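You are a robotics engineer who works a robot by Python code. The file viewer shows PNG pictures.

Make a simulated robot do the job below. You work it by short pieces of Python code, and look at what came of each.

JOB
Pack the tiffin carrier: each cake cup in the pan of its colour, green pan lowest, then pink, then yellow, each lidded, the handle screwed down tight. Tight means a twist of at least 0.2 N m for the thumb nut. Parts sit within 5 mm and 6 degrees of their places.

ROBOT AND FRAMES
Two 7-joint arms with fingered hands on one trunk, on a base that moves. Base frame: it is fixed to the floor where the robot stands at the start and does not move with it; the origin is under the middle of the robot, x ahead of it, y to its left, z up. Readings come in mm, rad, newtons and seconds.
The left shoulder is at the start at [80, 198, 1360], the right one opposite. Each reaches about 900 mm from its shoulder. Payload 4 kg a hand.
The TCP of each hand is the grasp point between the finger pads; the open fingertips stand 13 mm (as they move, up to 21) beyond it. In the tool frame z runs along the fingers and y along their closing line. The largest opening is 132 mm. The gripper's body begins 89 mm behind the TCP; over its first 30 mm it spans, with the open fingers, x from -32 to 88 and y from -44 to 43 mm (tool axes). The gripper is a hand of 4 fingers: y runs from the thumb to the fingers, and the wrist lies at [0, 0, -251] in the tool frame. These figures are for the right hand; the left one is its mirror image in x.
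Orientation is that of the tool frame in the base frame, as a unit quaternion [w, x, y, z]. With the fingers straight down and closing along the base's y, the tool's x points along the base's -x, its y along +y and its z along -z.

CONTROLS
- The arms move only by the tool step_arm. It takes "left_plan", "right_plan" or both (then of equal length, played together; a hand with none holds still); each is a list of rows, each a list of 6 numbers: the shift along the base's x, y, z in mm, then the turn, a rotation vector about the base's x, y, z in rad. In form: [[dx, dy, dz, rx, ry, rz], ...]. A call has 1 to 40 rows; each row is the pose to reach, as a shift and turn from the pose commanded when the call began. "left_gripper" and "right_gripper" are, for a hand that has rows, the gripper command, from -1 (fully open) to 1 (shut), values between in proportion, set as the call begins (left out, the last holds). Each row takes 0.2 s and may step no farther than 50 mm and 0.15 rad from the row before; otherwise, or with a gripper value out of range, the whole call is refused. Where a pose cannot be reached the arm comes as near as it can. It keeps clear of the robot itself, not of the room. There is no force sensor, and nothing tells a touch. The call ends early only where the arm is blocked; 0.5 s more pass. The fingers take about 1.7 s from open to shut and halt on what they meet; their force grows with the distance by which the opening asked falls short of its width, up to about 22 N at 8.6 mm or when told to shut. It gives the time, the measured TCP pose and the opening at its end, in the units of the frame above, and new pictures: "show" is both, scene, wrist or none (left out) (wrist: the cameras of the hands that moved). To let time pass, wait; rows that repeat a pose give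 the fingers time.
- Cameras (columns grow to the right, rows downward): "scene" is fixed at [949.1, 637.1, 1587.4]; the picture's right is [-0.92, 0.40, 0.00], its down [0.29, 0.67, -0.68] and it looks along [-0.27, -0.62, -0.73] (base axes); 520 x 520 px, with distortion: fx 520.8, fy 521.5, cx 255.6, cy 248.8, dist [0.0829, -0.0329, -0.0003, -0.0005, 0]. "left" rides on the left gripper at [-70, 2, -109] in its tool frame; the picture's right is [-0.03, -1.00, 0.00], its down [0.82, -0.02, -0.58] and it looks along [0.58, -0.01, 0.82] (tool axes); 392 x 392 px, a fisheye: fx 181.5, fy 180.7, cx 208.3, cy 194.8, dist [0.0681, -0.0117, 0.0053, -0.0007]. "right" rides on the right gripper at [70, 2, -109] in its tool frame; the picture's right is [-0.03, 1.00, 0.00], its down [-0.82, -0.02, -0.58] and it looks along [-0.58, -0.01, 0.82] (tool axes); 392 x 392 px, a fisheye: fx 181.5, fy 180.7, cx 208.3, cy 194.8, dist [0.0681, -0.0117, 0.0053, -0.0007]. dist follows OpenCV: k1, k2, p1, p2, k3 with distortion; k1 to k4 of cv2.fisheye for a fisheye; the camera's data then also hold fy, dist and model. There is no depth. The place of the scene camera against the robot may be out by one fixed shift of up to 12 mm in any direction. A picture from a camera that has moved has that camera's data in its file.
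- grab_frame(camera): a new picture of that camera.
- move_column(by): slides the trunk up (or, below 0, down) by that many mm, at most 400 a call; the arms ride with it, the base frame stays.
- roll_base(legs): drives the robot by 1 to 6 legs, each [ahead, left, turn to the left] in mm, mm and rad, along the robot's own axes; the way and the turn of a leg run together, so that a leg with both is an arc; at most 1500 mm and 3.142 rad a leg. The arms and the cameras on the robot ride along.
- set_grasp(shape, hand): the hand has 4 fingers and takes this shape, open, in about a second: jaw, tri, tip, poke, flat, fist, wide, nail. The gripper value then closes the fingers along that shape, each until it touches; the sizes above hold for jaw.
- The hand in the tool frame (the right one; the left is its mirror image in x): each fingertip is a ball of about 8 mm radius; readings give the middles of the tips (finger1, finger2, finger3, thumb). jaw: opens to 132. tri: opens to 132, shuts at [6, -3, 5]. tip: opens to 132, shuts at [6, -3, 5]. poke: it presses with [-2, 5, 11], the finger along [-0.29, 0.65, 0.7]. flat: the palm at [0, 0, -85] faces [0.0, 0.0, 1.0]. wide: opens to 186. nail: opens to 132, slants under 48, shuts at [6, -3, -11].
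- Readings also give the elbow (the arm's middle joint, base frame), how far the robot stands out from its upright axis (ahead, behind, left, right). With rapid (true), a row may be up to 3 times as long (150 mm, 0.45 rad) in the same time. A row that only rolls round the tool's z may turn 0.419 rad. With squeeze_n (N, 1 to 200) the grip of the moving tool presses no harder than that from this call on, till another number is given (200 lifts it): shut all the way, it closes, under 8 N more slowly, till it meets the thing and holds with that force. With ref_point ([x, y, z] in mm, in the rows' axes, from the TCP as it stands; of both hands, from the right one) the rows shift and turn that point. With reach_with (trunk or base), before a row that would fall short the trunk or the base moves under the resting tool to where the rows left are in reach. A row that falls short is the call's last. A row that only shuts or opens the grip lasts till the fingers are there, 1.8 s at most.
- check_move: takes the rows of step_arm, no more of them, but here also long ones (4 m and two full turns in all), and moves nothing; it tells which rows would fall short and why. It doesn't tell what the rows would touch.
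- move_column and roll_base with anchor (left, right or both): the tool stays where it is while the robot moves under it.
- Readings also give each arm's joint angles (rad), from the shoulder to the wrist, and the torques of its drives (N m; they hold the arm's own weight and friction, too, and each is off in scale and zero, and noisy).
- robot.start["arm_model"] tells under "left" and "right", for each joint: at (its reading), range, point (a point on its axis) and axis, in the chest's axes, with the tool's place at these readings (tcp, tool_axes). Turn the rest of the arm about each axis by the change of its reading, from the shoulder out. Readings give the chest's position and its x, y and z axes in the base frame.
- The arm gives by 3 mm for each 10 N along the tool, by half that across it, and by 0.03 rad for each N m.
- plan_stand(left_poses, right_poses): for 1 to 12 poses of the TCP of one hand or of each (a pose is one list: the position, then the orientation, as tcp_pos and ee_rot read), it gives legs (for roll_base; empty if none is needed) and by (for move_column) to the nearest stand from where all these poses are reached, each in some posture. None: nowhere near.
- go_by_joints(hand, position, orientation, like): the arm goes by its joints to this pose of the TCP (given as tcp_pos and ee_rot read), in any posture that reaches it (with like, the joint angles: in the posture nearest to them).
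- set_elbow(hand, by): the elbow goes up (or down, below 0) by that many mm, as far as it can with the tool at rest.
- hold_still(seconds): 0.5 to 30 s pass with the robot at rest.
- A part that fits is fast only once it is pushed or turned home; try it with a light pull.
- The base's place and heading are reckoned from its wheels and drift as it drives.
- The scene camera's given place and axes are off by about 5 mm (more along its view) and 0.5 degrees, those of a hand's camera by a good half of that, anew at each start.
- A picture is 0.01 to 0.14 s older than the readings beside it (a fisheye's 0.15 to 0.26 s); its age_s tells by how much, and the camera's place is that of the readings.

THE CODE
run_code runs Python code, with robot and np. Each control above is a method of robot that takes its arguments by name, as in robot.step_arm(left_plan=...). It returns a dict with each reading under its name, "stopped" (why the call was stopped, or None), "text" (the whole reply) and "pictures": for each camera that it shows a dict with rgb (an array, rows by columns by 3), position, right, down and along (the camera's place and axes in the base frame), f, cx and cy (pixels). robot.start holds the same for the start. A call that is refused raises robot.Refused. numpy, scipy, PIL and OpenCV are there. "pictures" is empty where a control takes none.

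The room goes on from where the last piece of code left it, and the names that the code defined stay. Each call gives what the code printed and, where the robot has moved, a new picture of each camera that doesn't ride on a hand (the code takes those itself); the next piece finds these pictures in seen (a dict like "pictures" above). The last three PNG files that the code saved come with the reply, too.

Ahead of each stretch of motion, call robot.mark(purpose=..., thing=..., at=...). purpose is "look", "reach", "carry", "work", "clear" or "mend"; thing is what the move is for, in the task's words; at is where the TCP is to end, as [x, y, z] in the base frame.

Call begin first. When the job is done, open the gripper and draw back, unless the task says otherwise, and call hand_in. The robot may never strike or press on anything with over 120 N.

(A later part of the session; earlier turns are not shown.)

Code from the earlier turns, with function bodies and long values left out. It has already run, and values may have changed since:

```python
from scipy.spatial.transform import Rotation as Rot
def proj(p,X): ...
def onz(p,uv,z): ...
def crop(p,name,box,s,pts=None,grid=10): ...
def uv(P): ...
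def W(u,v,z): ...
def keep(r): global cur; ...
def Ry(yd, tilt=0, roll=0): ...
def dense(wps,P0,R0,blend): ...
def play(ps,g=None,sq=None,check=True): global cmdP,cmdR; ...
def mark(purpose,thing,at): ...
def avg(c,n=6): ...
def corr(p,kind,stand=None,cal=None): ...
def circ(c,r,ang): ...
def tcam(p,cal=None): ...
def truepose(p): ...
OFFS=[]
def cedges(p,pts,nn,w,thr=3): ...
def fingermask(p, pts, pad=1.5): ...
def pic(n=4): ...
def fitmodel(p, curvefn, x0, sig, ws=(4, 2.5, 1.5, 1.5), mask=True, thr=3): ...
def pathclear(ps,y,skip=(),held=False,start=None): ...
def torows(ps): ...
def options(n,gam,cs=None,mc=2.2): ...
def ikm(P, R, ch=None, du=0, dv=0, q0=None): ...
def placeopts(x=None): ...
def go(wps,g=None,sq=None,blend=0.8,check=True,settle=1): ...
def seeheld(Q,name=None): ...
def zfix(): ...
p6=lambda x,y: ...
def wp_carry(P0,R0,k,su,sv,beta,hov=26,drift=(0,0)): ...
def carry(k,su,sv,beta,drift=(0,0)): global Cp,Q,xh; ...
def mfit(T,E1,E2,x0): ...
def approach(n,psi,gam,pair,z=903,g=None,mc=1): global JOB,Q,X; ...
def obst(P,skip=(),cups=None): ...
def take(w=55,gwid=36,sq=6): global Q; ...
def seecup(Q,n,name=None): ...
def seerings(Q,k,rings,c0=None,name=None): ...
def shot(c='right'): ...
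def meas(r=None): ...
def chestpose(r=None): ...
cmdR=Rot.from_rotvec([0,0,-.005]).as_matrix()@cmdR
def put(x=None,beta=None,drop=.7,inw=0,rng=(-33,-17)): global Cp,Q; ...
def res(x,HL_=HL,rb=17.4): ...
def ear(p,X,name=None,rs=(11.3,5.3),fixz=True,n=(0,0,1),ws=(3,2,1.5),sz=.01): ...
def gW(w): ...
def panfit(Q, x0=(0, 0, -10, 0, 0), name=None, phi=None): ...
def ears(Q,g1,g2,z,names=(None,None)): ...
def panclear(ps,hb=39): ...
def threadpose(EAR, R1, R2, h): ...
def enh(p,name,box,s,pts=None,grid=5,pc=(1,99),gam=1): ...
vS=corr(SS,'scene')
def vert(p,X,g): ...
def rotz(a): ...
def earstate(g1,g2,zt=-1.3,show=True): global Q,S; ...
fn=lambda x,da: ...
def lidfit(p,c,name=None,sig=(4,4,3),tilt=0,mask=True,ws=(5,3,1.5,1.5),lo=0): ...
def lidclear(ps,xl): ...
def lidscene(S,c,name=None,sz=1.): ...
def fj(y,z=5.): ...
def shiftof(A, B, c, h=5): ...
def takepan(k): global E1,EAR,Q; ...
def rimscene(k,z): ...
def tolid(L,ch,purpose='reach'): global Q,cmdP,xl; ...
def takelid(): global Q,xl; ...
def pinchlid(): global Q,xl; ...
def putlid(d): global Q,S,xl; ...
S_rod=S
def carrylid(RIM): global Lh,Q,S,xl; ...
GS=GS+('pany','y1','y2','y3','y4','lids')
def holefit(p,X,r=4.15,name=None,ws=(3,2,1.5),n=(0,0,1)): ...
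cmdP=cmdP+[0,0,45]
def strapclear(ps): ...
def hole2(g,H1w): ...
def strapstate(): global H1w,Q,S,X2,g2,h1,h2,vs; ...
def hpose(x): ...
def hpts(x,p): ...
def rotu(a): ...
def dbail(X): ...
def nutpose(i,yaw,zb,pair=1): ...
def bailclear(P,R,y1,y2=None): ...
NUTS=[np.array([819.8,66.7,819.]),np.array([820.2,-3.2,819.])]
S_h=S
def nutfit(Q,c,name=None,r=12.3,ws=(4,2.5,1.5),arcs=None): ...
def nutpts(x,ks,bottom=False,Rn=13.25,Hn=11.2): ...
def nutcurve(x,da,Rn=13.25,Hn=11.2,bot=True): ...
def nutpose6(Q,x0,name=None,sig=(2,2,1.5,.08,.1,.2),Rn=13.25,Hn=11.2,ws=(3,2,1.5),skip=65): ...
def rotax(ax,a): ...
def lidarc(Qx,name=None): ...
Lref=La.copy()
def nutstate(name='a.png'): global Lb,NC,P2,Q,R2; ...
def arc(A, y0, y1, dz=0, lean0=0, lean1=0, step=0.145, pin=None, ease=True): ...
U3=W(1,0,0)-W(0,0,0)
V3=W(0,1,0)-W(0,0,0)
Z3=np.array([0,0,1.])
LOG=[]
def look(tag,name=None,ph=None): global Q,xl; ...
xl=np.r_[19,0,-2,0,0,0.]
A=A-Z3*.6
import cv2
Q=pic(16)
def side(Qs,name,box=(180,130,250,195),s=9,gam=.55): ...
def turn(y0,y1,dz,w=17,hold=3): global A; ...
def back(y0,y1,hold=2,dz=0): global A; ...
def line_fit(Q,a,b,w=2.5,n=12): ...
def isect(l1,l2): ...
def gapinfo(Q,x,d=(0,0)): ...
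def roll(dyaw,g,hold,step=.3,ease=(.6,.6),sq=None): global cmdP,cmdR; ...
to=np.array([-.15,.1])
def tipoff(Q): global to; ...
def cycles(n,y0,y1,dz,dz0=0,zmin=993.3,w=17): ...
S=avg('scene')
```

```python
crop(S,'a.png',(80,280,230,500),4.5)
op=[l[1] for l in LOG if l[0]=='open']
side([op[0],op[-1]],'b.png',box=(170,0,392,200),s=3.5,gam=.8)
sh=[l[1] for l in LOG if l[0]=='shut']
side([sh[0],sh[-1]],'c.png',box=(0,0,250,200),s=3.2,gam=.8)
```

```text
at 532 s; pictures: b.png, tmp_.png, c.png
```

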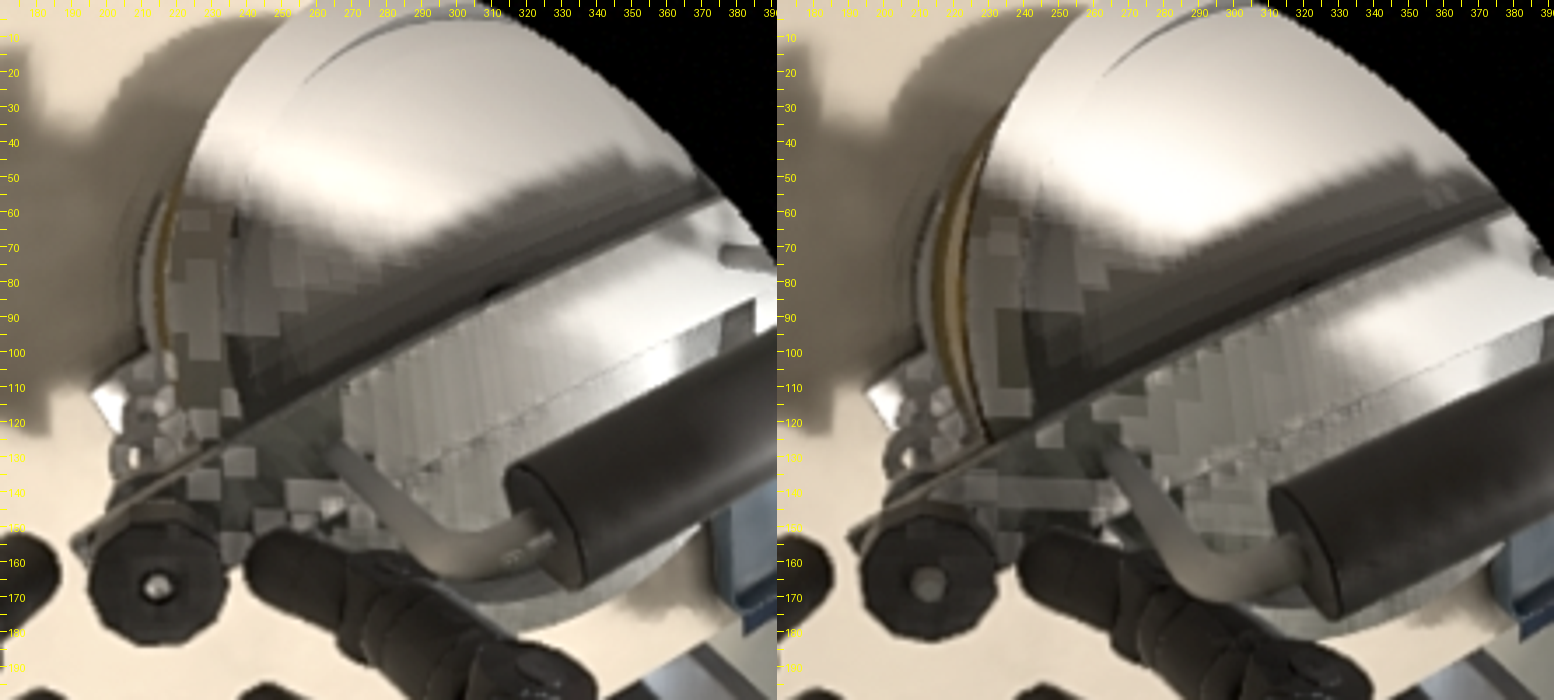

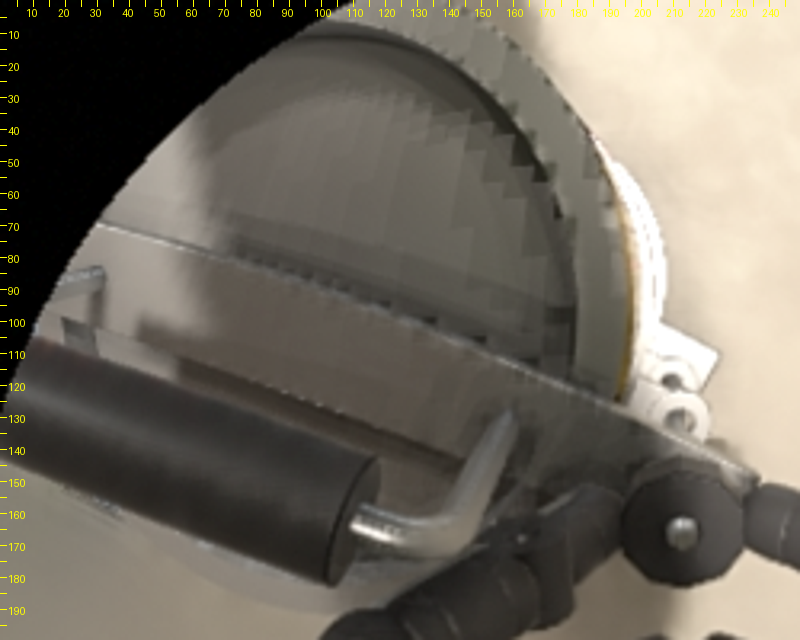

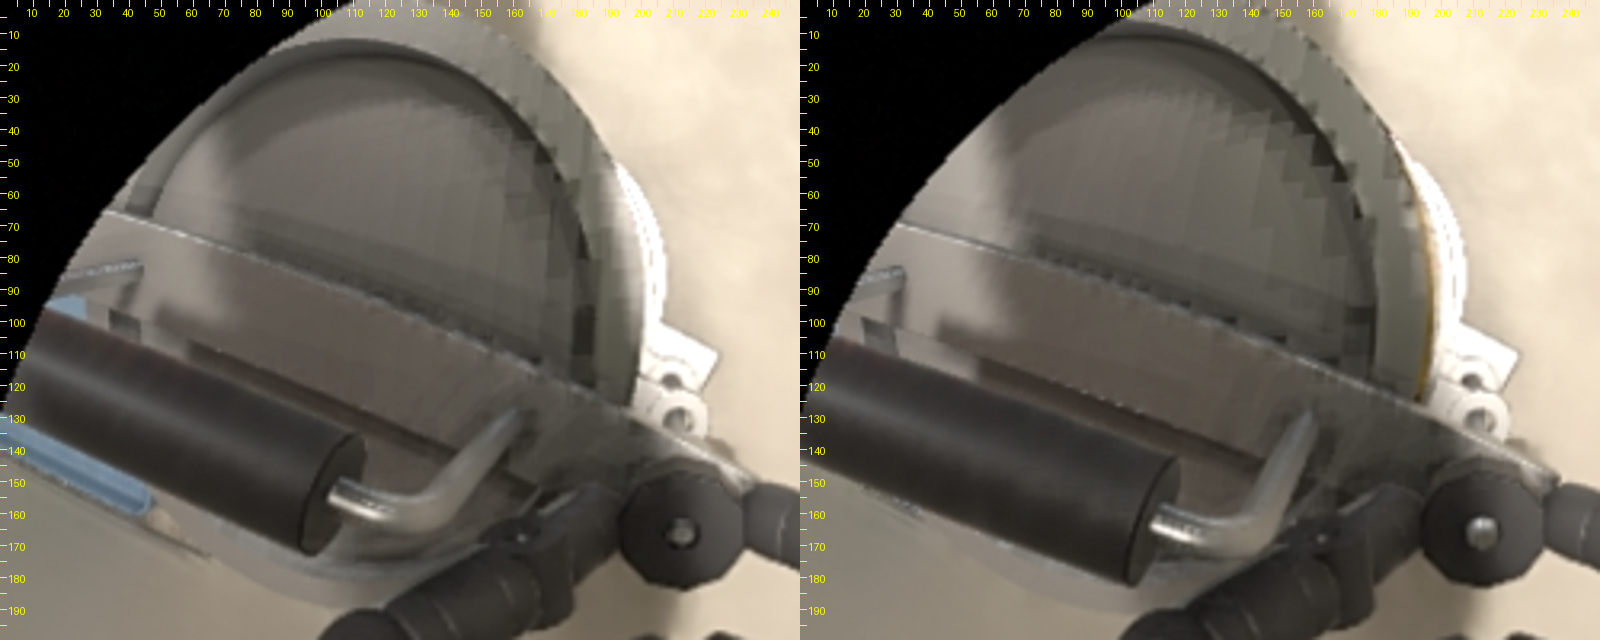

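```python
from PIL import Image
def sbs(ps,name,box,s,gam=.8,grid=10,pc=(0,99.5)):
    ims=[]
    for q in ps:
        enh(q,'/tmp/tmp_.png',box,s,None,grid,pc,gam); ims.append(np.array(Image.open('/tmp/tmp_.png').convert('RGB')))
    import os; os.remove('/tmp/tmp_.png')
    Image.fromarray(np.concatenate(ims,1)).save(name)
sbs([S_h,S],'a.png',(100,270,220,480),6)
sbs([S_h,S],'b.png',(120,275,190,345),11,grid=5)
```

```text
at 532 s; pictures: a.png, b.png
```

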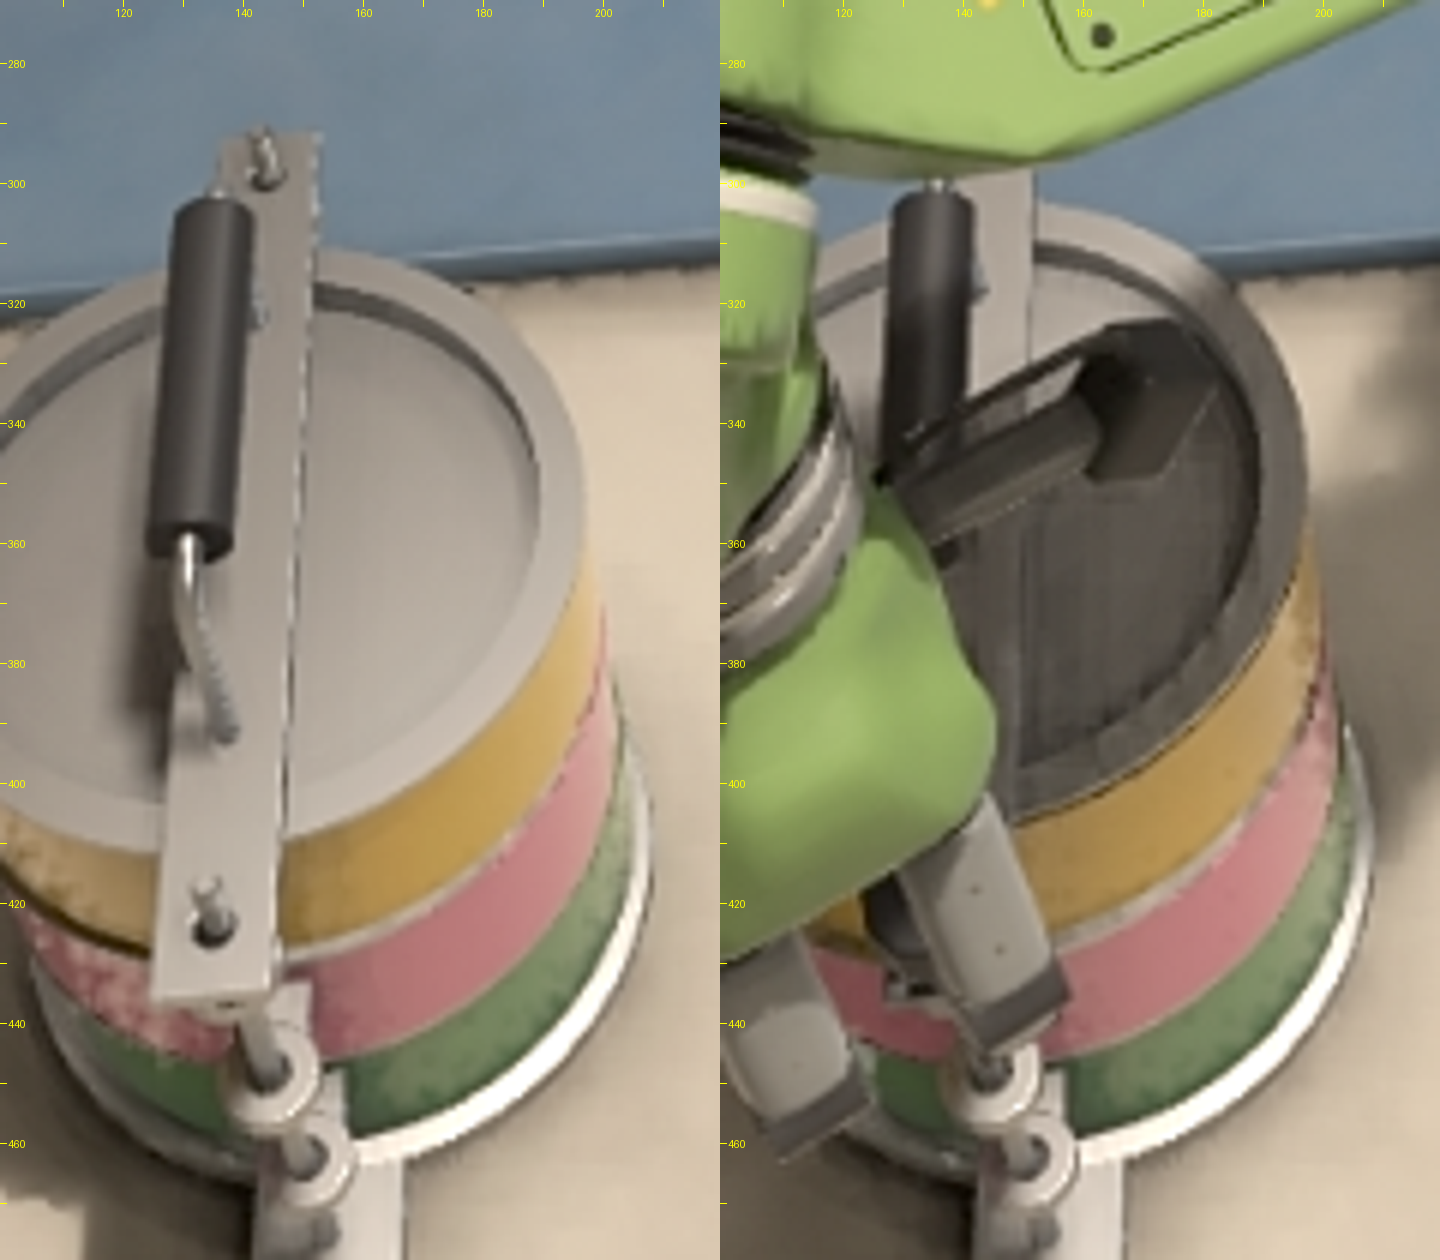

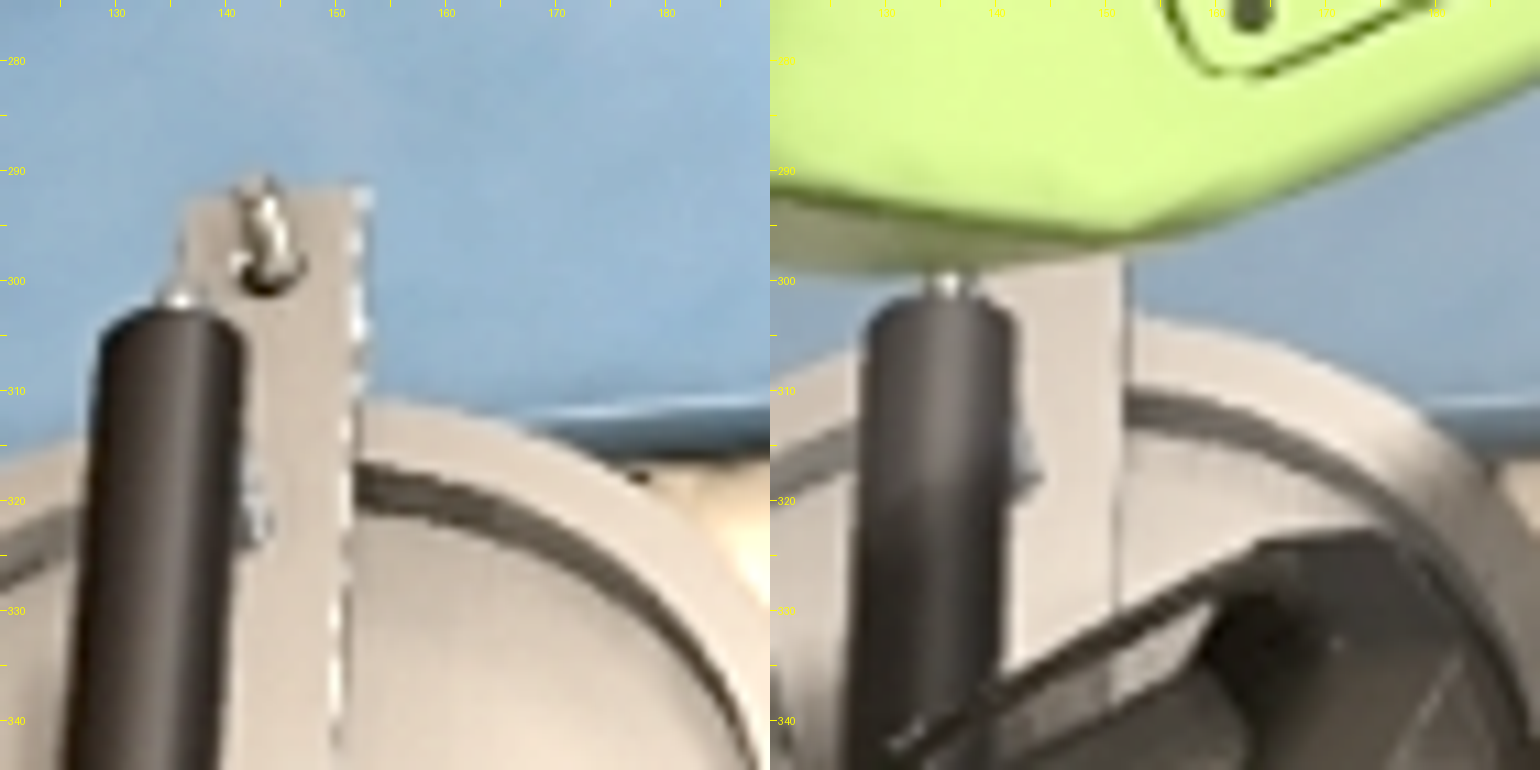

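```python
OP=[l for l in LOG if l[0].startswith('open')]; SH=[l for l in LOG if l[0].startswith('shut') and l[3]['right_joint angles'][6]>0]
def tmatch(a,b,c,h,sr=14):
    ga=np.sqrt(a['rgb'].astype(np.float32).mean(2)); gb=np.sqrt(b['rgb'].astype(np.float32).mean(2)); k=4
    t=cv2.resize(ga[c[1]-h:c[1]+h,c[0]-h:c[0]+h],None,fx=k,fy=k,interpolation=cv2.INTER_CUBIC); im=cv2.resize(gb[c[1]-h-sr:c[1]+h+sr,c[0]-h-sr:c[0]+h+sr],None,fx=k,fy=k,interpolation=cv2.INTER_CUBIC)
    m=cv2.matchTemplate(im,t,cv2.TM_CCOEFF_NORMED); j,i=np.unravel_index(m.argmax(),m.shape); return np.array([i/k-sr,j/k-sr]),round(float(m.max()),2)
ref=OP[8][1]
for n,l in enumerate(OP):
    g_,s1=tmatch(ref,l[1],(322,148),16); b_,s2=tmatch(ref,l[1],(202,112),7,6)
    T=l[1]; E=cedges(T,np.array([[228.,42.],[232,34]]),np.array([[.9,.44],[.87,.5]]),6,3)
    print(n,l[3]['time_s'],'grip',g_-b_,s1,'tab',b_,s2,'lid edge',(E[:,0]-b_[0]).round(1),'tcpz',truepose(T)[0][2].round(1))
ref=SH[7][1]
for n,l in enumerate(SH):
    g_,s1=tmatch(ref,l[1],(104,153),16); b_,s2=tmatch(ref,l[1],(217,110),7,6); r_,s3=tmatch(ref,l[1],(140,26),10,10)
    print(n,l[3]['time_s'],'grip',g_-b_,s1,'tab',b_,s2,'lid',r_-b_,s3,'tcpz',truepose(l[1])[0][2].round(1))
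```

```text
0 349.7 grip [ 0.75 -5.75] 0.97 tab [ 0. -1.] 0.98 lid edge [224.6 228.4] tcpz 998.3
1 359.9 grip [-4.25 -4.75] 0.98 tab [ 0.   -0.25] 0.98 lid edge [223.3 227. ] tcpz 997.8
2 369.4 grip [-5.5 -7. ] 0.98 tab [0.  0.5] 0.98 lid edge [] tcpz 998.7
3 379.1 grip [-1.75 -3.75] 0.99 tab [ 0.   -0.25] 0.99 lid edge [224.2 228.3] tcpz 996.3
4 388.8 grip [-2. -5.] 0.98 tab [-0.25  0.5 ] 0.99 lid edge [] tcpz 996.6
5 398.3 grip [-1.25 -4.5 ] 0.97 tab [1.25 0.5 ] 0.99 lid edge [223.1 226.9] tcpz 994.8
6 408.1 grip [ 1. -4.] 0.98 tab [0. 0.] 0.98 lid edge [224.8 228.6] tcpz 994.8
7 419.3 grip [ 0.75 -2.  ] 0.98 tab [0.75 0.5 ] 0.99 lid edge [225.  228.7] tcpz 996.1
8 429.3 grip [0. 0.] 1.0 tab [0. 0.] 1.0 lid edge [225.6 229.5] tcpz 995.5
9 438.9 grip [ 0.75 -3.75] 0.98 tab [0. 0.] 0.98 lid edge [224.1 227.8] tcpz 995.8
10 449.0 grip [-0.5  -0.75] 0.99 tab [0. 0.] 0.99 lid edge [223.8 227.5] tcpz 996.5
11 458.7 grip [-0.25 -1.5 ] 0.99 tab [0.25 0.5 ] 0.99 lid edge [224.  227.9] tcpz 995.5
12 468.5 grip [-1.5  -2.25] 0.97 tab [0.25 0.  ] 0.98 lid edge [] tcpz 994.4
13 478.3 grip [-0.25  6.5 ] 0.97 tab [ 1.5 -0.5] 0.98 lid edge [226.8 230.8] tcpz 994.5
14 487.9 grip [-1.   6.5] 0.95 tab [1.  0.5] 0.99 lid edge [227.4 231.3] tcpz 994.4
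15 497.8 grip [-2.   3.5] 0.93 tab [0.5 0.5] 0.99 lid edge [226.8 230.5] tcpz 995.3
16 507.6 grip [-4.5   9.25] 0.93 tab [0. 0.] 1.0 lid edge [227.6 231.5] tcpz 994.6
17 517.3 grip [-2.75  6.25] 0.94 tab [1.   0.25] 0.99 lid edge [226.5 230. ] tcpz 994.2
18 526.9 grip [-2.5   4.25] 0.93 tab [0.5  0.25] 0.98 lid edge [229.7 232.9] tcpz 996.2
0 355.1 grip [0.   3.25] 0.98 tab [ 0.   -0.25] 0.98 lid [0.5  0.25] 1.0 tcpz 996.5
1 364.6 grip [1.   5.75] 0.97 tab [-0.75  0.25] 0.98 lid [-1.25  0.75] 0.99 tcpz 997.1
2 374.2 grip [2.25 3.  ] 0.97 tab [0.25 0.75] 0.99 lid [ 1.75 -2.75] 0.98 tcpz 996.6
3 384.0 grip [-1.   5.5] 0.99 tab [-0.25  0.  ] 0.98 lid [-0.5  0. ] 1.0 tcpz 994.2
4 393.5 grip [-0.75  5.25] 0.98 tab [0.25 0.75] 0.98 lid [-0.5  -0.75] 1.0 tcpz 995.6
5 403.2 grip [-1.    5.75] 0.98 tab [-0.25  0.25] 0.98 lid [ 0.5  -0.75] 0.99 tcpz 994.8
6 414.5 grip [-1.    1.25] 0.99 tab [0.   0.75] 0.98 lid [ 1. -2.] 0.99 tcpz 994.3
7 424.4 grip [0. 0.] 1.0 tab [0. 0.] 1.0 lid [0. 0.] 1.0 tcpz 996.4
8 434.1 grip [ 1.5  -0.75] 0.98 tab [0.   0.25] 0.98 lid [ 1.5  -4.25] 0.98 tcpz 996.1
9 444.2 grip [-0.5  1.5] 0.99 tab [-0.5  0. ] 0.98 lid [-0.25  0.25] 0.99 tcpz 996.2
10 453.8 grip [ 0.5  -2.25] 0.98 tab [0.5 1. ] 0.98 lid [ 1. -5.] 0.98 tcpz 996.5
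11 463.7 grip [1.25 0.5 ] 0.99 tab [-0.5   0.75] 0.98 lid [ 0.  -0.5] 1.0 tcpz 997.0
12 473.2 grip [3.75 2.25] 0.97 tab [-0.25  0.5 ] 0.98 lid [ 1.  -1.5] 0.99 tcpz 995.1
13 483.0 grip [4.25 4.25] 0.96 tab [0.25 0.25] 0.99 lid [-1. -3.] 0.99 tcpz 994.9
14 493.0 grip [5.75 4.25] 0.94 tab [0. 0.] 0.98 lid [-2.  -3.5] 0.98 tcpz 995.0
15 502.7 grip [7.   6.25] 0.93 tab [0.25 0.25] 0.98 lid [-3.  -3.5] 0.99 tcpz 995.0
16 512.5 grip [7.5 7.5] 0.92 tab [0.25 1.  ] 0.98 lid [-3.75 -4.25] 0.99 tcpz 993.9
17 522.0 grip [10.    5.75] 0.9 tab [0.25 0.25] 0.98 lid [-4.5 -5. ] 0.99 tcpz 994.9
18 531.7 grip [6.5 8. ] 0.91 tab [0. 0.] 0.99 lid [-10.  -6.] 0.97 tcpz 995.1
at 532 s; pictures: none, as the robot has not moved
```

```python
Qn=pic(10); vh=corr(Qn,'hand'); Sv=dict(vS); Sv['rgb']=S['rgb']
def lidpts(x,an):
    R=Rot.from_rotvec(U3*x[3]+V3*x[4]).as_matrix()
    return W(*x[:3])+np.concatenate([np.outer(r*np.cos(an),U3)+np.outer(r*np.sin(an),V3) for r in (76.2,65.7)])@R.T
def lid5(p,x0,an,sig=(3,3,2,.05,.03),ws=(4,2.5,1.5,1.5),name=None,box=None,s=4,keepf=None):
    q=proj(p,lidpts(x0,an)); ok=np.ones(len(q),bool) if keepf is None else keepf(q)
    x,k,e,cv=fitmodel(p,lambda x,da: lidpts(x,an+da)[ok],x0,sig,ws=ws,mask=False)
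    if name: enh(p,name,box,s,cv,10,(0,99.5),.8)
    return x,k,e
anS=np.radians(np.r_[np.linspace(-95,-20,14)-90+0,]); 
an=np.radians(np.r_[np.linspace(105,255,40)])
Sh=dict(vS); Sh['rgb']=S_h['rgb']
x0,k,e=lid5(Sh,np.r_[816.5,521,974.6,0,0],np.radians(np.r_[np.linspace(105,255,40),np.linspace(-60,75,30)])); print('before',x0.round(3),k,e)
xs,k,e=lid5(Sv,np.r_[816.5,517,980,-.07,0],np.radians(np.r_[np.linspace(105,255,40),np.linspace(-70,-55,5)]),name='a.png',box=(100,290,220,430),s=7); print('scene now',xs.round(3),k,e)
kf=lambda q:(np.hypot(q[:,0]-208,q[:,1]-195)<200)&~fingermask(Qn,q)&~((q[:,1]>100)&(q[:,0]<120)&(q[:,1]<178))
xh,k,e=lid5(vh,xs-[0,0,0,0,0],np.radians(np.r_[np.linspace(-60,76,44),np.linspace(105,200,25)]),name='b.png',box=(0,0,250,220),s=4,keepf=kf,ws=(6,4,2.5,1.5,1.5)); print('hand now',xh.round(3),k,e)
q=SH[7][1]; xh0,k,e=lid5(corr(q,'hand'),x0,np.radians(np.r_[np.linspace(-60,76,44),np.linspace(105,200,25)]),keepf=kf,ws=(6,4,2.5,1.5,1.5)); print('hand before',xh0.round(3),k,e)
```

```text
before [818.67 519.25 971.74   0.    -0.  ] 135 0.19
scene now [817.76 516.53 979.67  -0.08   0.  ] 81 0.13
hand now [815.11 516.88 980.77  -0.1   -0.01] 40 0.13
hand before [815.6  521.08 973.86  -0.02  -0.03] 49 0.19
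at 532 s; pictures: a.png, b.png
```

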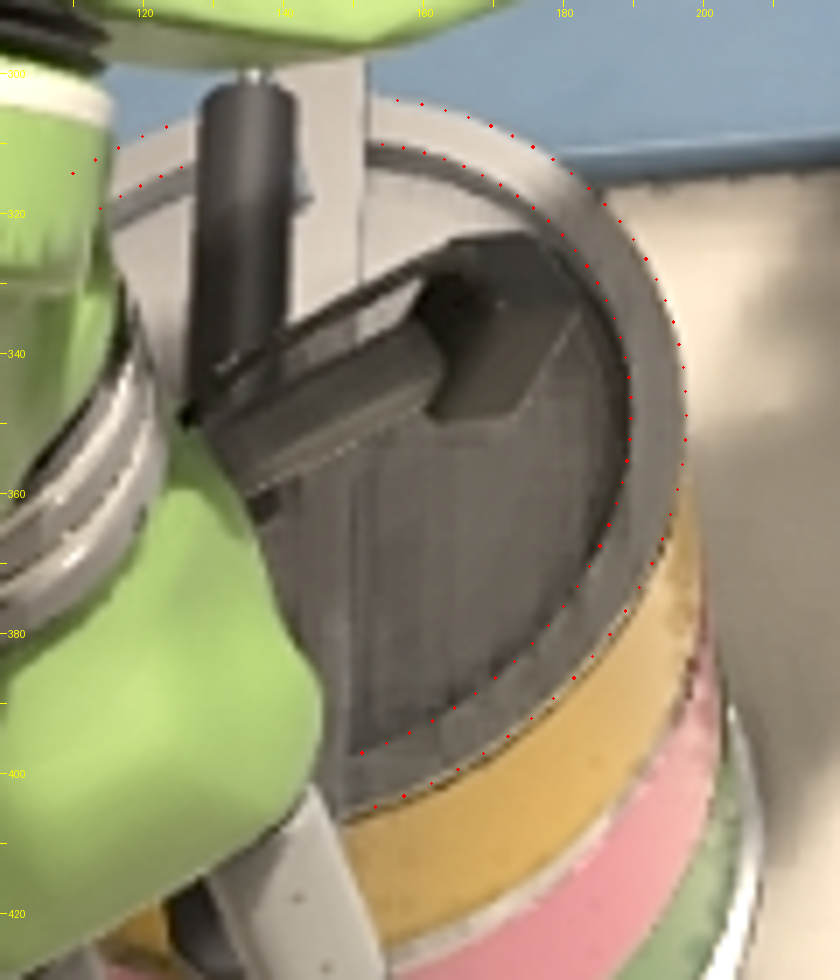

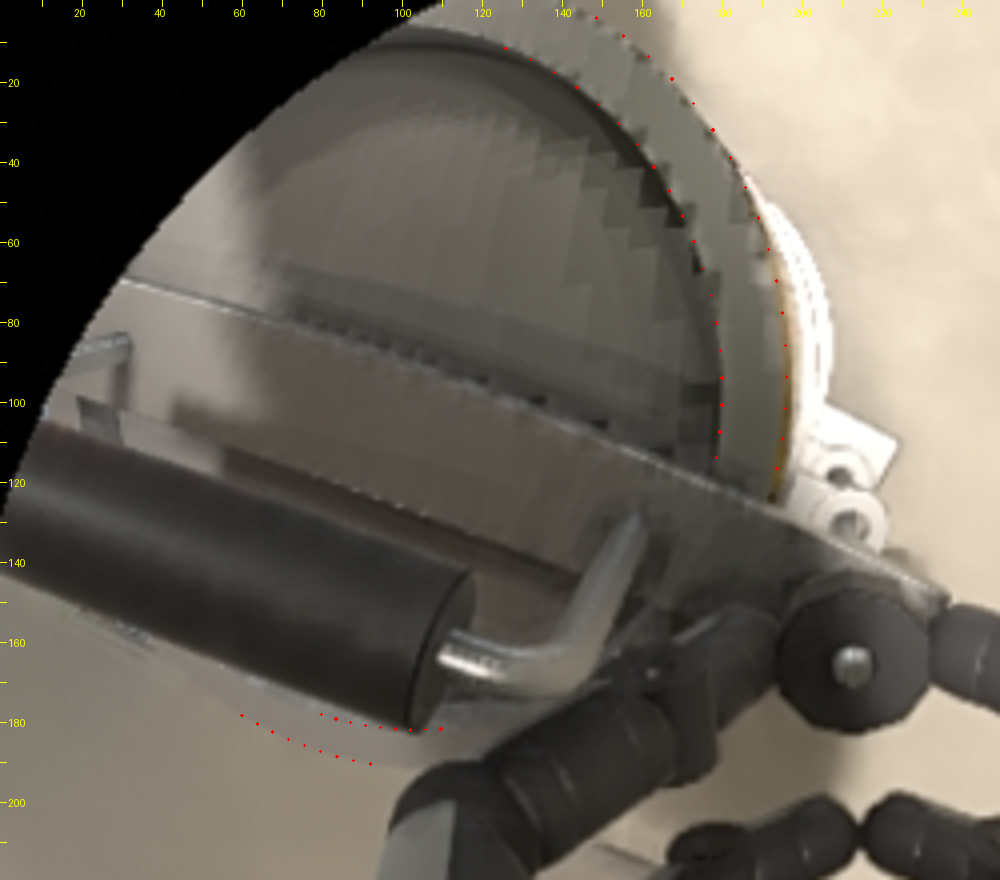

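```python
def lidnow(name=None):
    global S,xs
    S=avg('scene'); Sv=dict(vS); Sv['rgb']=S['rgb']
    xs,k,e=lid5(Sv,xs,np.radians(np.r_[np.linspace(105,255,40),np.linspace(-70,-55,5)]),name=name,box=(100,290,220,430),s=7); print('  lid',(xs-x0)[:3].round(1),np.degrees(xs[3:]).round(1),k,e)
def gripoff():
    ref=SH[7][1]; g_,s1=tmatch(ref,Q,(104,153),16); b_,s2=tmatch(ref,Q,(217,110),7,6); r_,s3=tmatch(ref,Q,(140,26),10,12); print('  grip',g_-b_,'lid',r_-b_)
def undo(first=False,dz=0.):
    global A
    ps=[(cmdP,cmdR)]*(0 if first else 3)+arc(A,30,150); mark('mend','thumb nut on the handle (back it off)',ps[-1][0]); play(ps,gW(17)); look('un150')
    ps=[(cmdP,cmdR)]*2+arc(A,150,30,dz=dz); mark('mend','thumb nut on the handle (back it off)',ps[-1][0]); play(ps,gW(34)); A=A+Z3*dz; look('un30'); gripoff(); lidnow('a.png')
undo(True,.4)
for i in range(3): undo(False,.3)
```

```text
un150 t 535.4 nut [18.7 -0.1  0.3] ph 15.5 37 0.13 top [814.3 615.4 994.7] tcp z 995.1 tips [17.7, 18.4, 4.4] [18.1, -18.0, 5.4] j7 -0.26
un30 t 540.3 nut [19.4 -1.1 -1.3] ph 35.8 37 0.15 top [814.  614.3 995.3] tcp z 993.9 tips [18.3, 24.8, 5.1] [18.0, -24.5, 4.9] j7 -0.21
  grip [4.25 6.25] lid [-9.25 -6.  ]
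scene frame noise 1.0933290436367225 [[949.1, 637.2, 1587.4], [949.1, 637.2, 1587.4]]
  lid [-0.6 -2.3  7.1] [-4.   0.1] 83 0.19
un150 t 545.2 nut [18.6 -0.4 -0.6] ph 1.5 44 0.13 top [815.2 614.5 995.6] tcp z 994.9 tips [17.8, 17.8, 4.7] [18.3, -18.4, 4.2] j7 -0.21
un30 t 550.1 nut [18.6 -0.7 -1.1] ph 26.3 39 0.11 top [812.8 614.4 996.1] tcp z 995.0 tips [17.7, 26.1, 5.2] [18.1, -24.7, 4.1] j7 -0.16
  grip [5.25 8.75] lid [-5.75 -3.75]
scene frame noise 1.0942025039679208 [[949.1, 637.2, 1587.4], [949.1, 637.2, 1587.4]]
  lid [-0.5 -2.6  6.6] [-4.  -0.1] 83 0.19
un150 t 554.9 nut [18.8 -0.1 -0.1] ph 33.3 38 0.12 top [814.8 615.4 995.2] tcp z 995.1 tips [17.8, 17.9, 4.5] [17.5, -17.3, 5.2] j7 -0.2
un30 t 559.8 nut [19.1 -0.8 -0.5] ph 25.6 41 0.14 top [813.2 613.6 997.5] tcp z 997.0 tips [18.0, 26.1, 5.0] [18.3, -23.9, 4.9] j7 -0.2
  grip [4.25 6.  ] lid [-5.25 -2.75]
scene frame noise 1.0956199970622131 [[949.1, 637.2, 1587.4], [949.1, 637.2, 1587.4]]
  lid [-0.4 -2.2  5.8] [-2.6  0. ] 81 0.2
un150 t 564.7 nut [19.5  0.3 -0.5] ph 24.1 41 0.12 top [815.6 615.4 997. ] tcp z 996.5 tips [18.2, 19.3, 5.2] [19.7, -18.0, 5.0] j7 -0.2
un30 t 569.6 nut [18.9 -1.  -1.8] ph 10.4 40 0.16 top [813.3 613.4 998.1] tcp z 996.3 tips [17.6, 26.1, 5.7] [18.6, -25.1, 4.3] j7 -0.16
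  grip [1.5  6.75] lid [-6.75 -2.5 ]
scene frame noise 1.0946177229329221 [[949.1, 637.2, 1587.4], [949.1, 637.2, 1587.4]]
  lid [-0.3 -2.2  5. ] [-1.8 -0.1] 83 0.2
at 570 s; pictures: scene, a.png
```

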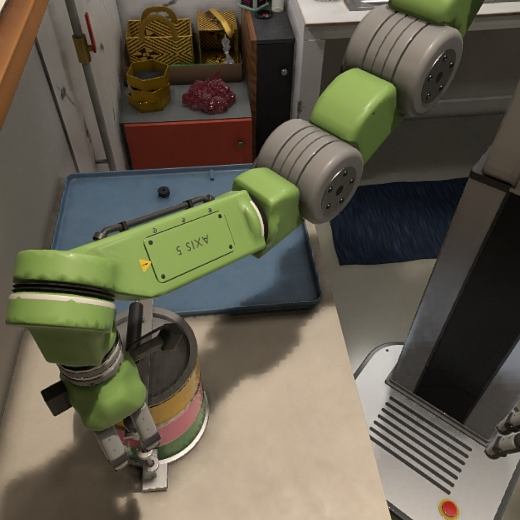

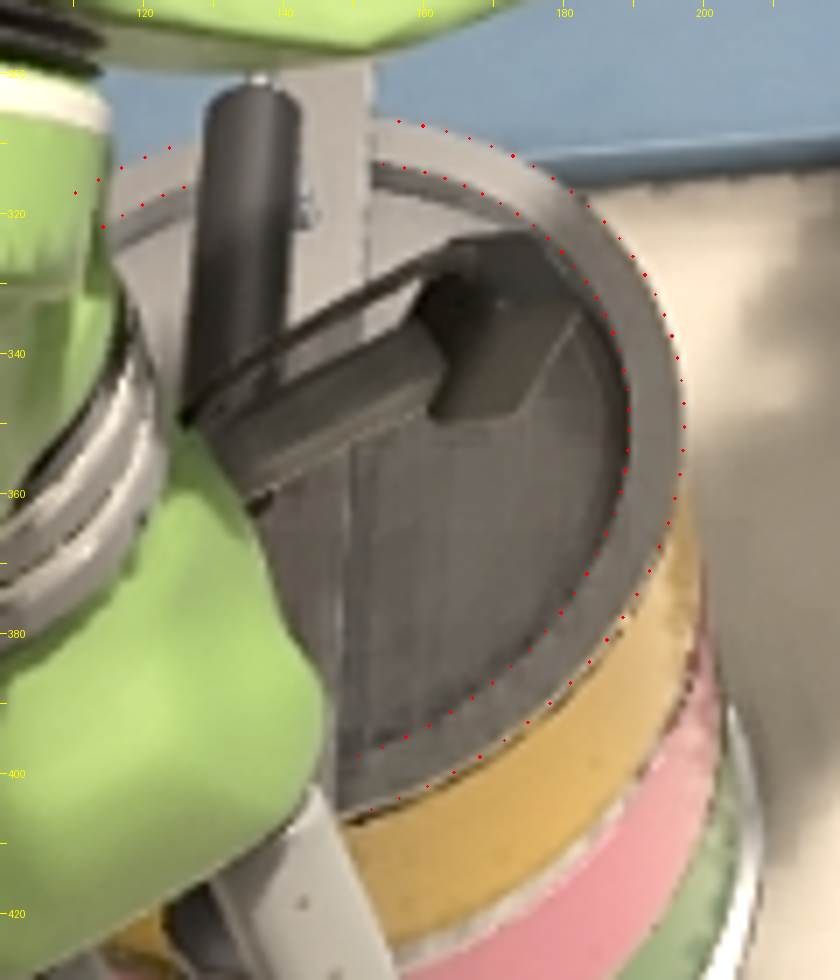

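```python
for i in range(2): undo(False,.3)
sbs([S_h,S],'b.png',(100,270,220,480),6)
crop(Q['rgb'],'c.png',(0,0,260,220),4)
```

```text
un150 t 574.5 nut [19.4 -0.1  0. ] ph 35.4 41 0.11 top [816.2 614.8 998.2] tcp z 998.2 tips [18.2, 18.1, 5.3] [17.8, -17.2, 5.2] j7 -0.31
un30 t 579.3 nut [18.4 -1.  -1.5] ph 25.4 38 0.14 top [813.4 615.  996.7] tcp z 995.2 tips [18.5, 25.3, 5.1] [17.8, -24.6, 4.7] j7 -0.23
  grip [1.75 5.5 ] lid [-4.   -4.25]
scene frame noise 1.0938357022304392 [[949.1, 637.2, 1587.4], [949.1, 637.2, 1587.4]]
  lid [-0.2 -2.2  4.4] [-1.4  0. ] 84 0.2
un150 t 584.0 nut [17.9  0.1 -1. ] ph 35.3 42 0.11 top [816.  615.7 997.8] tcp z 996.7 tips [17.5, 18.5, 5.5] [19.1, -18.7, 4.6] j7 -0.23
un30 t 588.9 nut [18.8 -0.7 -1.2] ph 26.0 41 0.13 top [813.1 615.  998.5] tcp z 997.2 tips [18.1, 24.3, 5.7] [19.0, -24.9, 4.4] j7 -0.1
  grip [2.   4.25] lid [-5.   -2.75]
scene frame noise 1.0953877204719122 [[949.1, 637.2, 1587.4], [949.1, 637.2, 1587.4]]
  lid [-0.2 -2.1  3.8] [-0.6 -0.2] 86 0.19
at 589 s; pictures: scene, a.png, b.png, c.png
```

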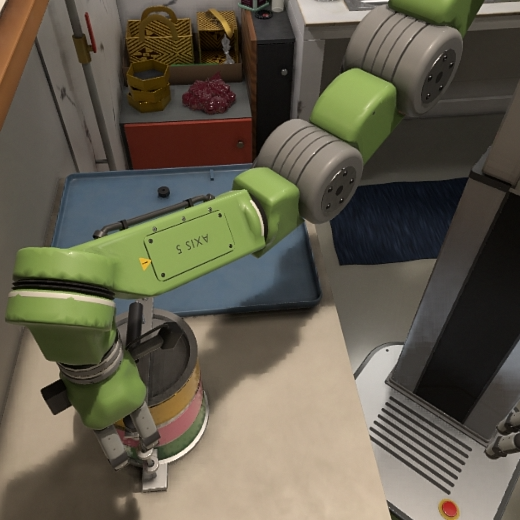

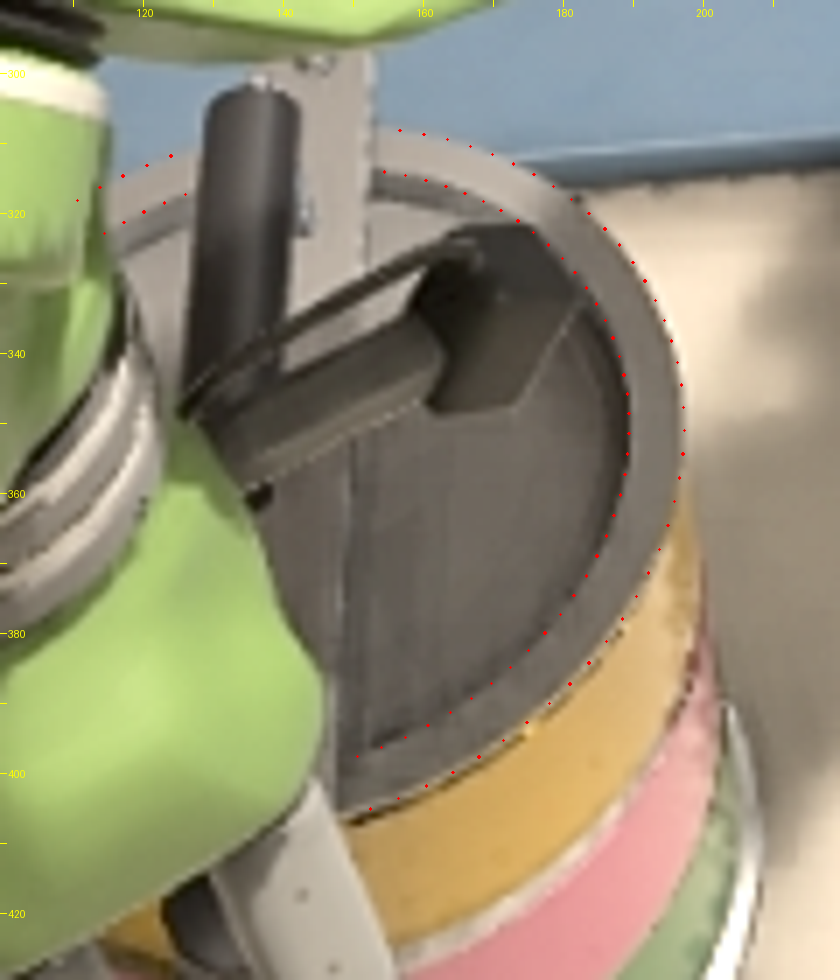

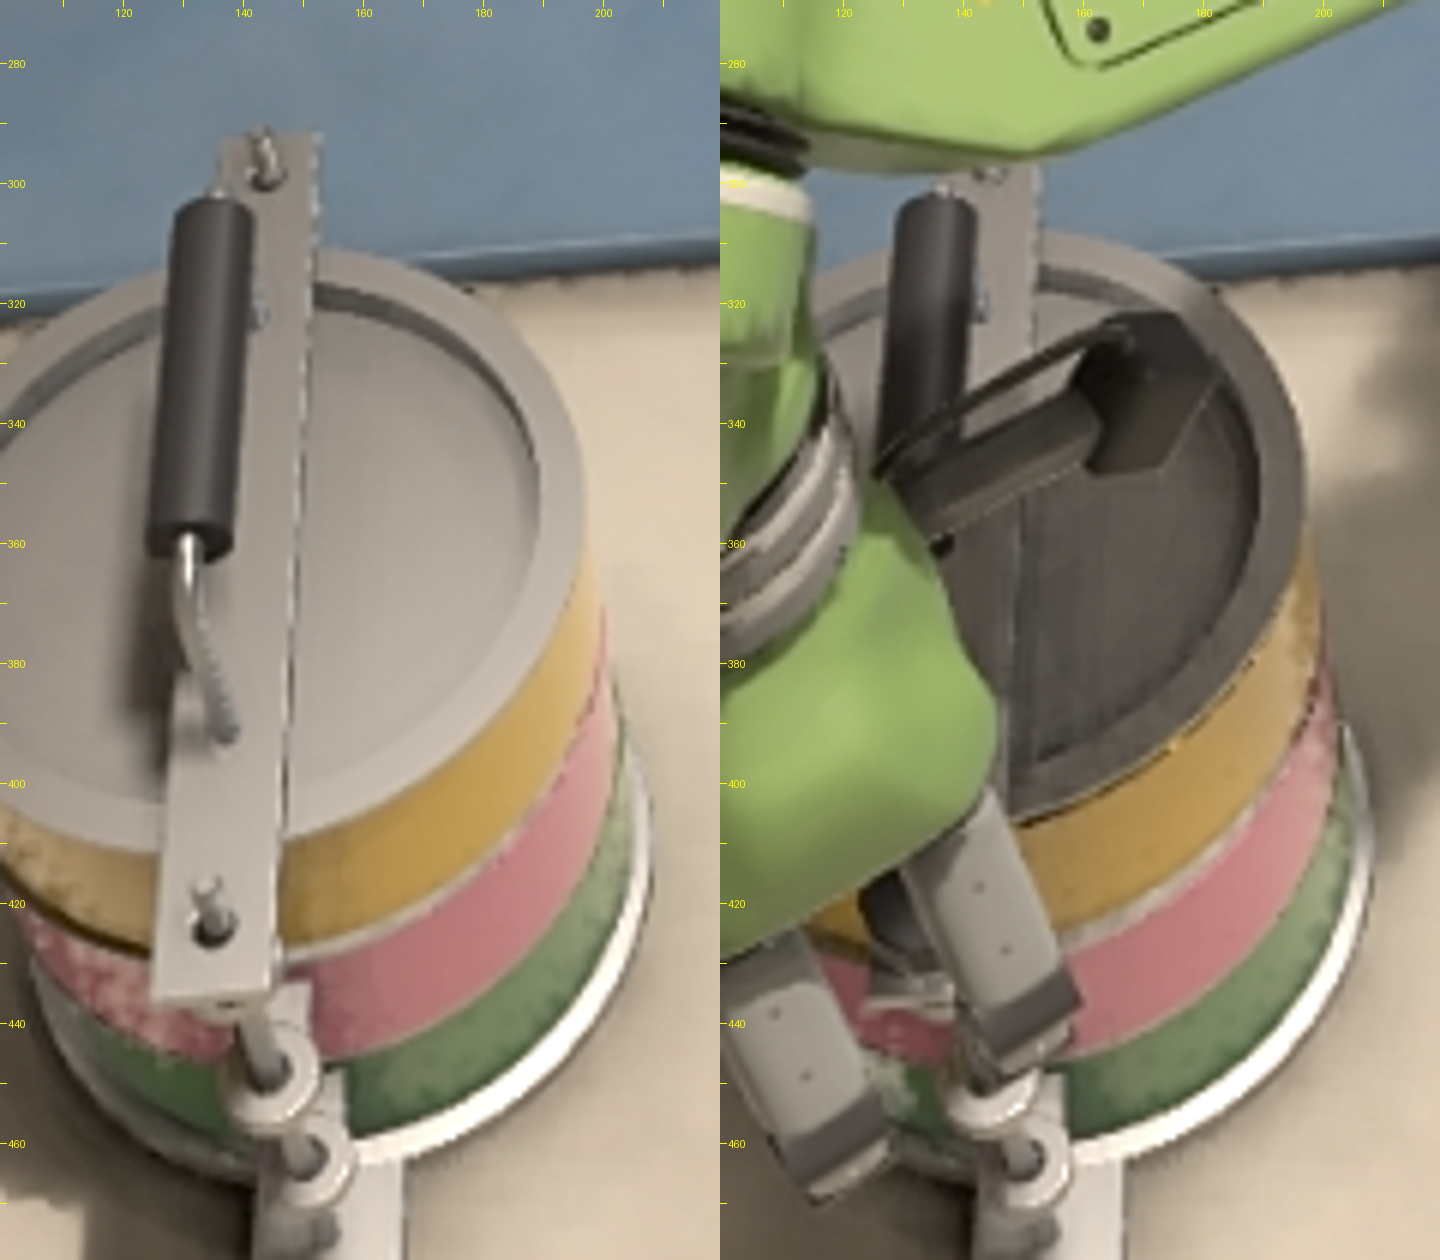

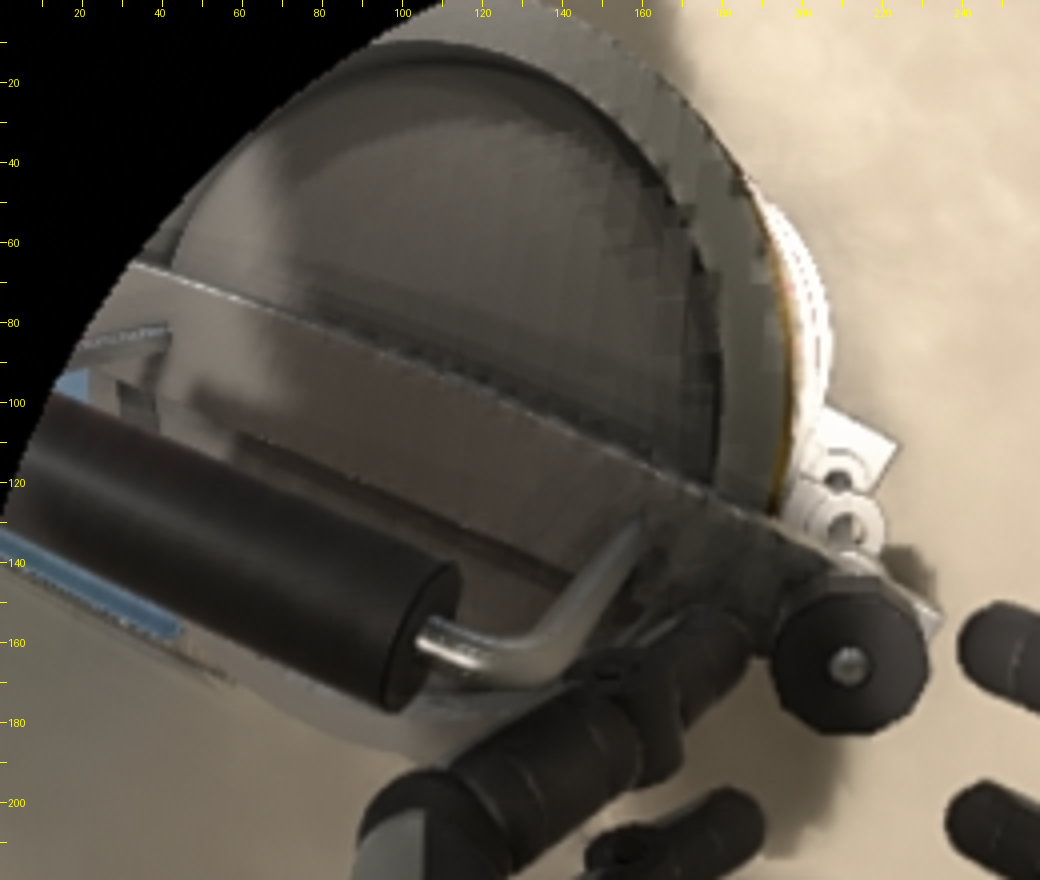

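```python
print(NUTS,uv(NUTS) if np.array(NUTS).ndim==2 else None,GS,uv(Lref))
print([(o[0].round(0),o[2].round(1)) for o in OFFS if o[0][2]<900][-8:])
```

```text
[array([819.8,  66.7, 819. ]), array([820.2,  -3.2, 819. ])] [[760.71 312.79 819.  ]
 [782.35 246.32 819.  ]] ('pang', 'g1', 'g2', 'g3', 'g4', 'panp', 'p1', 'p2', 'p3', 'p4', 'pany', 'y1', 'y2', 'y3', 'y4', 'lids') [[816.21 521.43 974.61]]
[(array([777., 221., 849.]), array([ 3.4,  1.2, -1.8])), (array([928.,  30., 844.]), array([ 1.1,  3.3, -3.3])), (array([926.,  28., 824.]), array([ 2.3,  3.6, -1. ])), (array([926.,  28., 824.]), array([ 2.3,  3.6, -1. ])), (array([650., -66., 879.]), array([ 2.2,  1.6, -5.2])), (array([650., -66., 880.]), array([ 1.8,  2. , -4.9])), (array([810.,  81., 849.]), array([ 1.2,  1.1, -3.2])), (array([812.,  83., 823.]), array([ 3. ,  2. , -5.4]))]
at 589 s; pictures: none, as the robot has not moved
```

```python
Sv=dict(vS); Sv['rgb']=S['rgb']
an=np.linspace(0,2*np.pi,30)
cN=W(820.2,-3.2,819)
pts=np.r_[circ(cN,13.25,an),circ(W(820.2,-3.2,806.8),13.25,an)]
enh(S,'a.png',(148,176,180,208),28,proj(Sv,pts),2,(0,99.5),.6)
for z in (819,823): print(uv(onz(Sv,[163.2,189.3],z)))
print(proj(Sv,np.array([W(820.2,-3.2,z) for z in (806.8,819,823)])))
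```

```text
[[819.77  -3.87 819.  ]]
[[819.16   0.88 823.  ]]
[[163.71 193.67]
 [163.   189.51]
 [162.77 188.13]]
at 589 s; pictures: a.png
```

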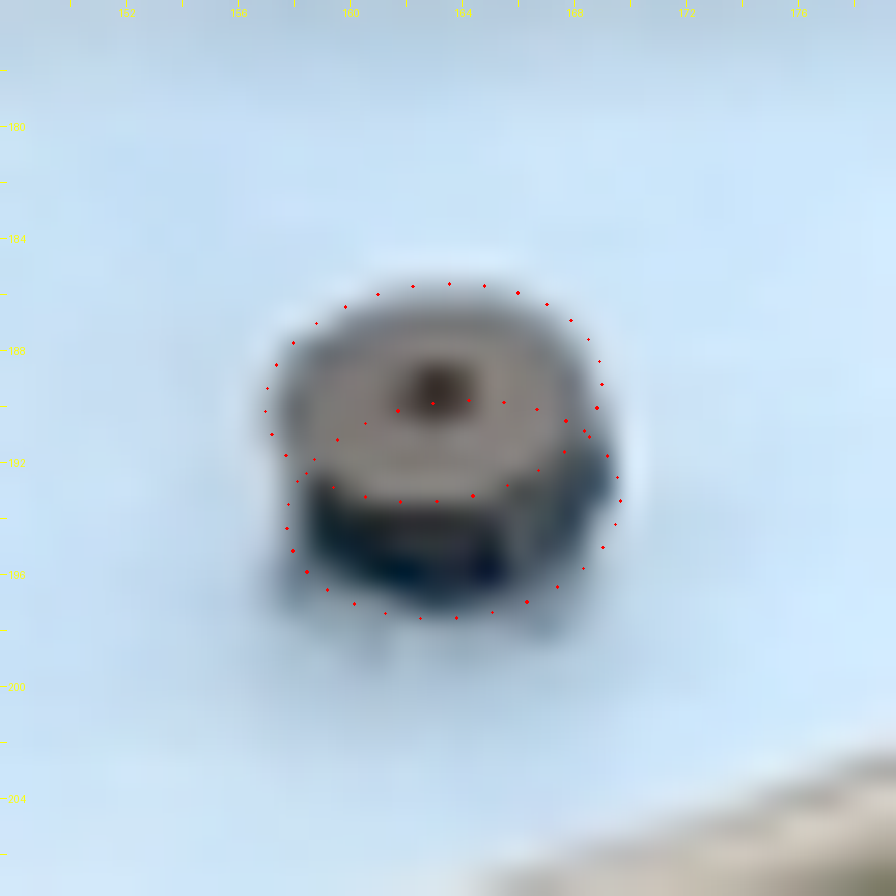

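```python
ps=[(cmdP,cmdR)]*3+arc(A,30,120); mark('mend','thumb nut on the handle (back it off)',ps[-1][0]); play(ps,gW(17)); look('un120')
A2=A.copy()
ERRT=U3*2+V3*2-Z3*4
Rb=Ry(-30); Ph=W(820.2,-3.2,819)-Rb@np.array([18,0,27.])-ERRT
u0,v0,z0=uv(cmdP)[0]
wps=[(cmdP,cmdR,45),(W(u0,v0+3,1030),cmdR,25),(W(u0+4,v0,1074),cmdR,35),(W(812,400,1074),Ry(60),45),(W(uv(Ph)[0][0],120,960),Ry(-5),45),(Ph+Z3*25,Rb,40),(Ph,Rb,20)]
ps=[(cmdP,cmdR)]*2+dense(wps,cmdP,cmdR,.8)
print(len(ps),robot.check_move(right_plan=torows(ps))['text'][:300])
print([bailclear(P+U3*2.5+V3*3.3-Z3*5,R,30,30) for P,R in ps[:22]])
print(pathclear(ps[8:],30,GS+('handle','nuts'),start=ps[7]))
```

```text
un120 t 592.8 nut [18.8 -0.1 -1.2] ph 21.5 37 0.14 top [816.  614.2 998.6] tcp z 997.3 tips [18.6, 18.0, 4.8] [18.9, -18.4, 5.2] j7 -0.14
27 every row is in reach
right fingertips at the last pose, as now bent (base frame): [[797.0, -237.0, 841.0], [814.0, -270.0, 844.0], [802.0, -281.0, 845.0], [769.0, -261.0, 841.0]]
[27.3, 27.3, 28.3, 27.7, 34.3, 25.2, 23.8, 20.4, 21.9, 24.2, 22.7, 30.1, 43.9, 64.2, 86.6, 114.2, 141.7, 172.3, 205.7, 241.9, 273.5, 304.9]
[(30.2, 'floor', 18), (31.0, 'shelf', 0), (31.0, 'shelf', 0)]
at 593 s; pictures: scene
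```

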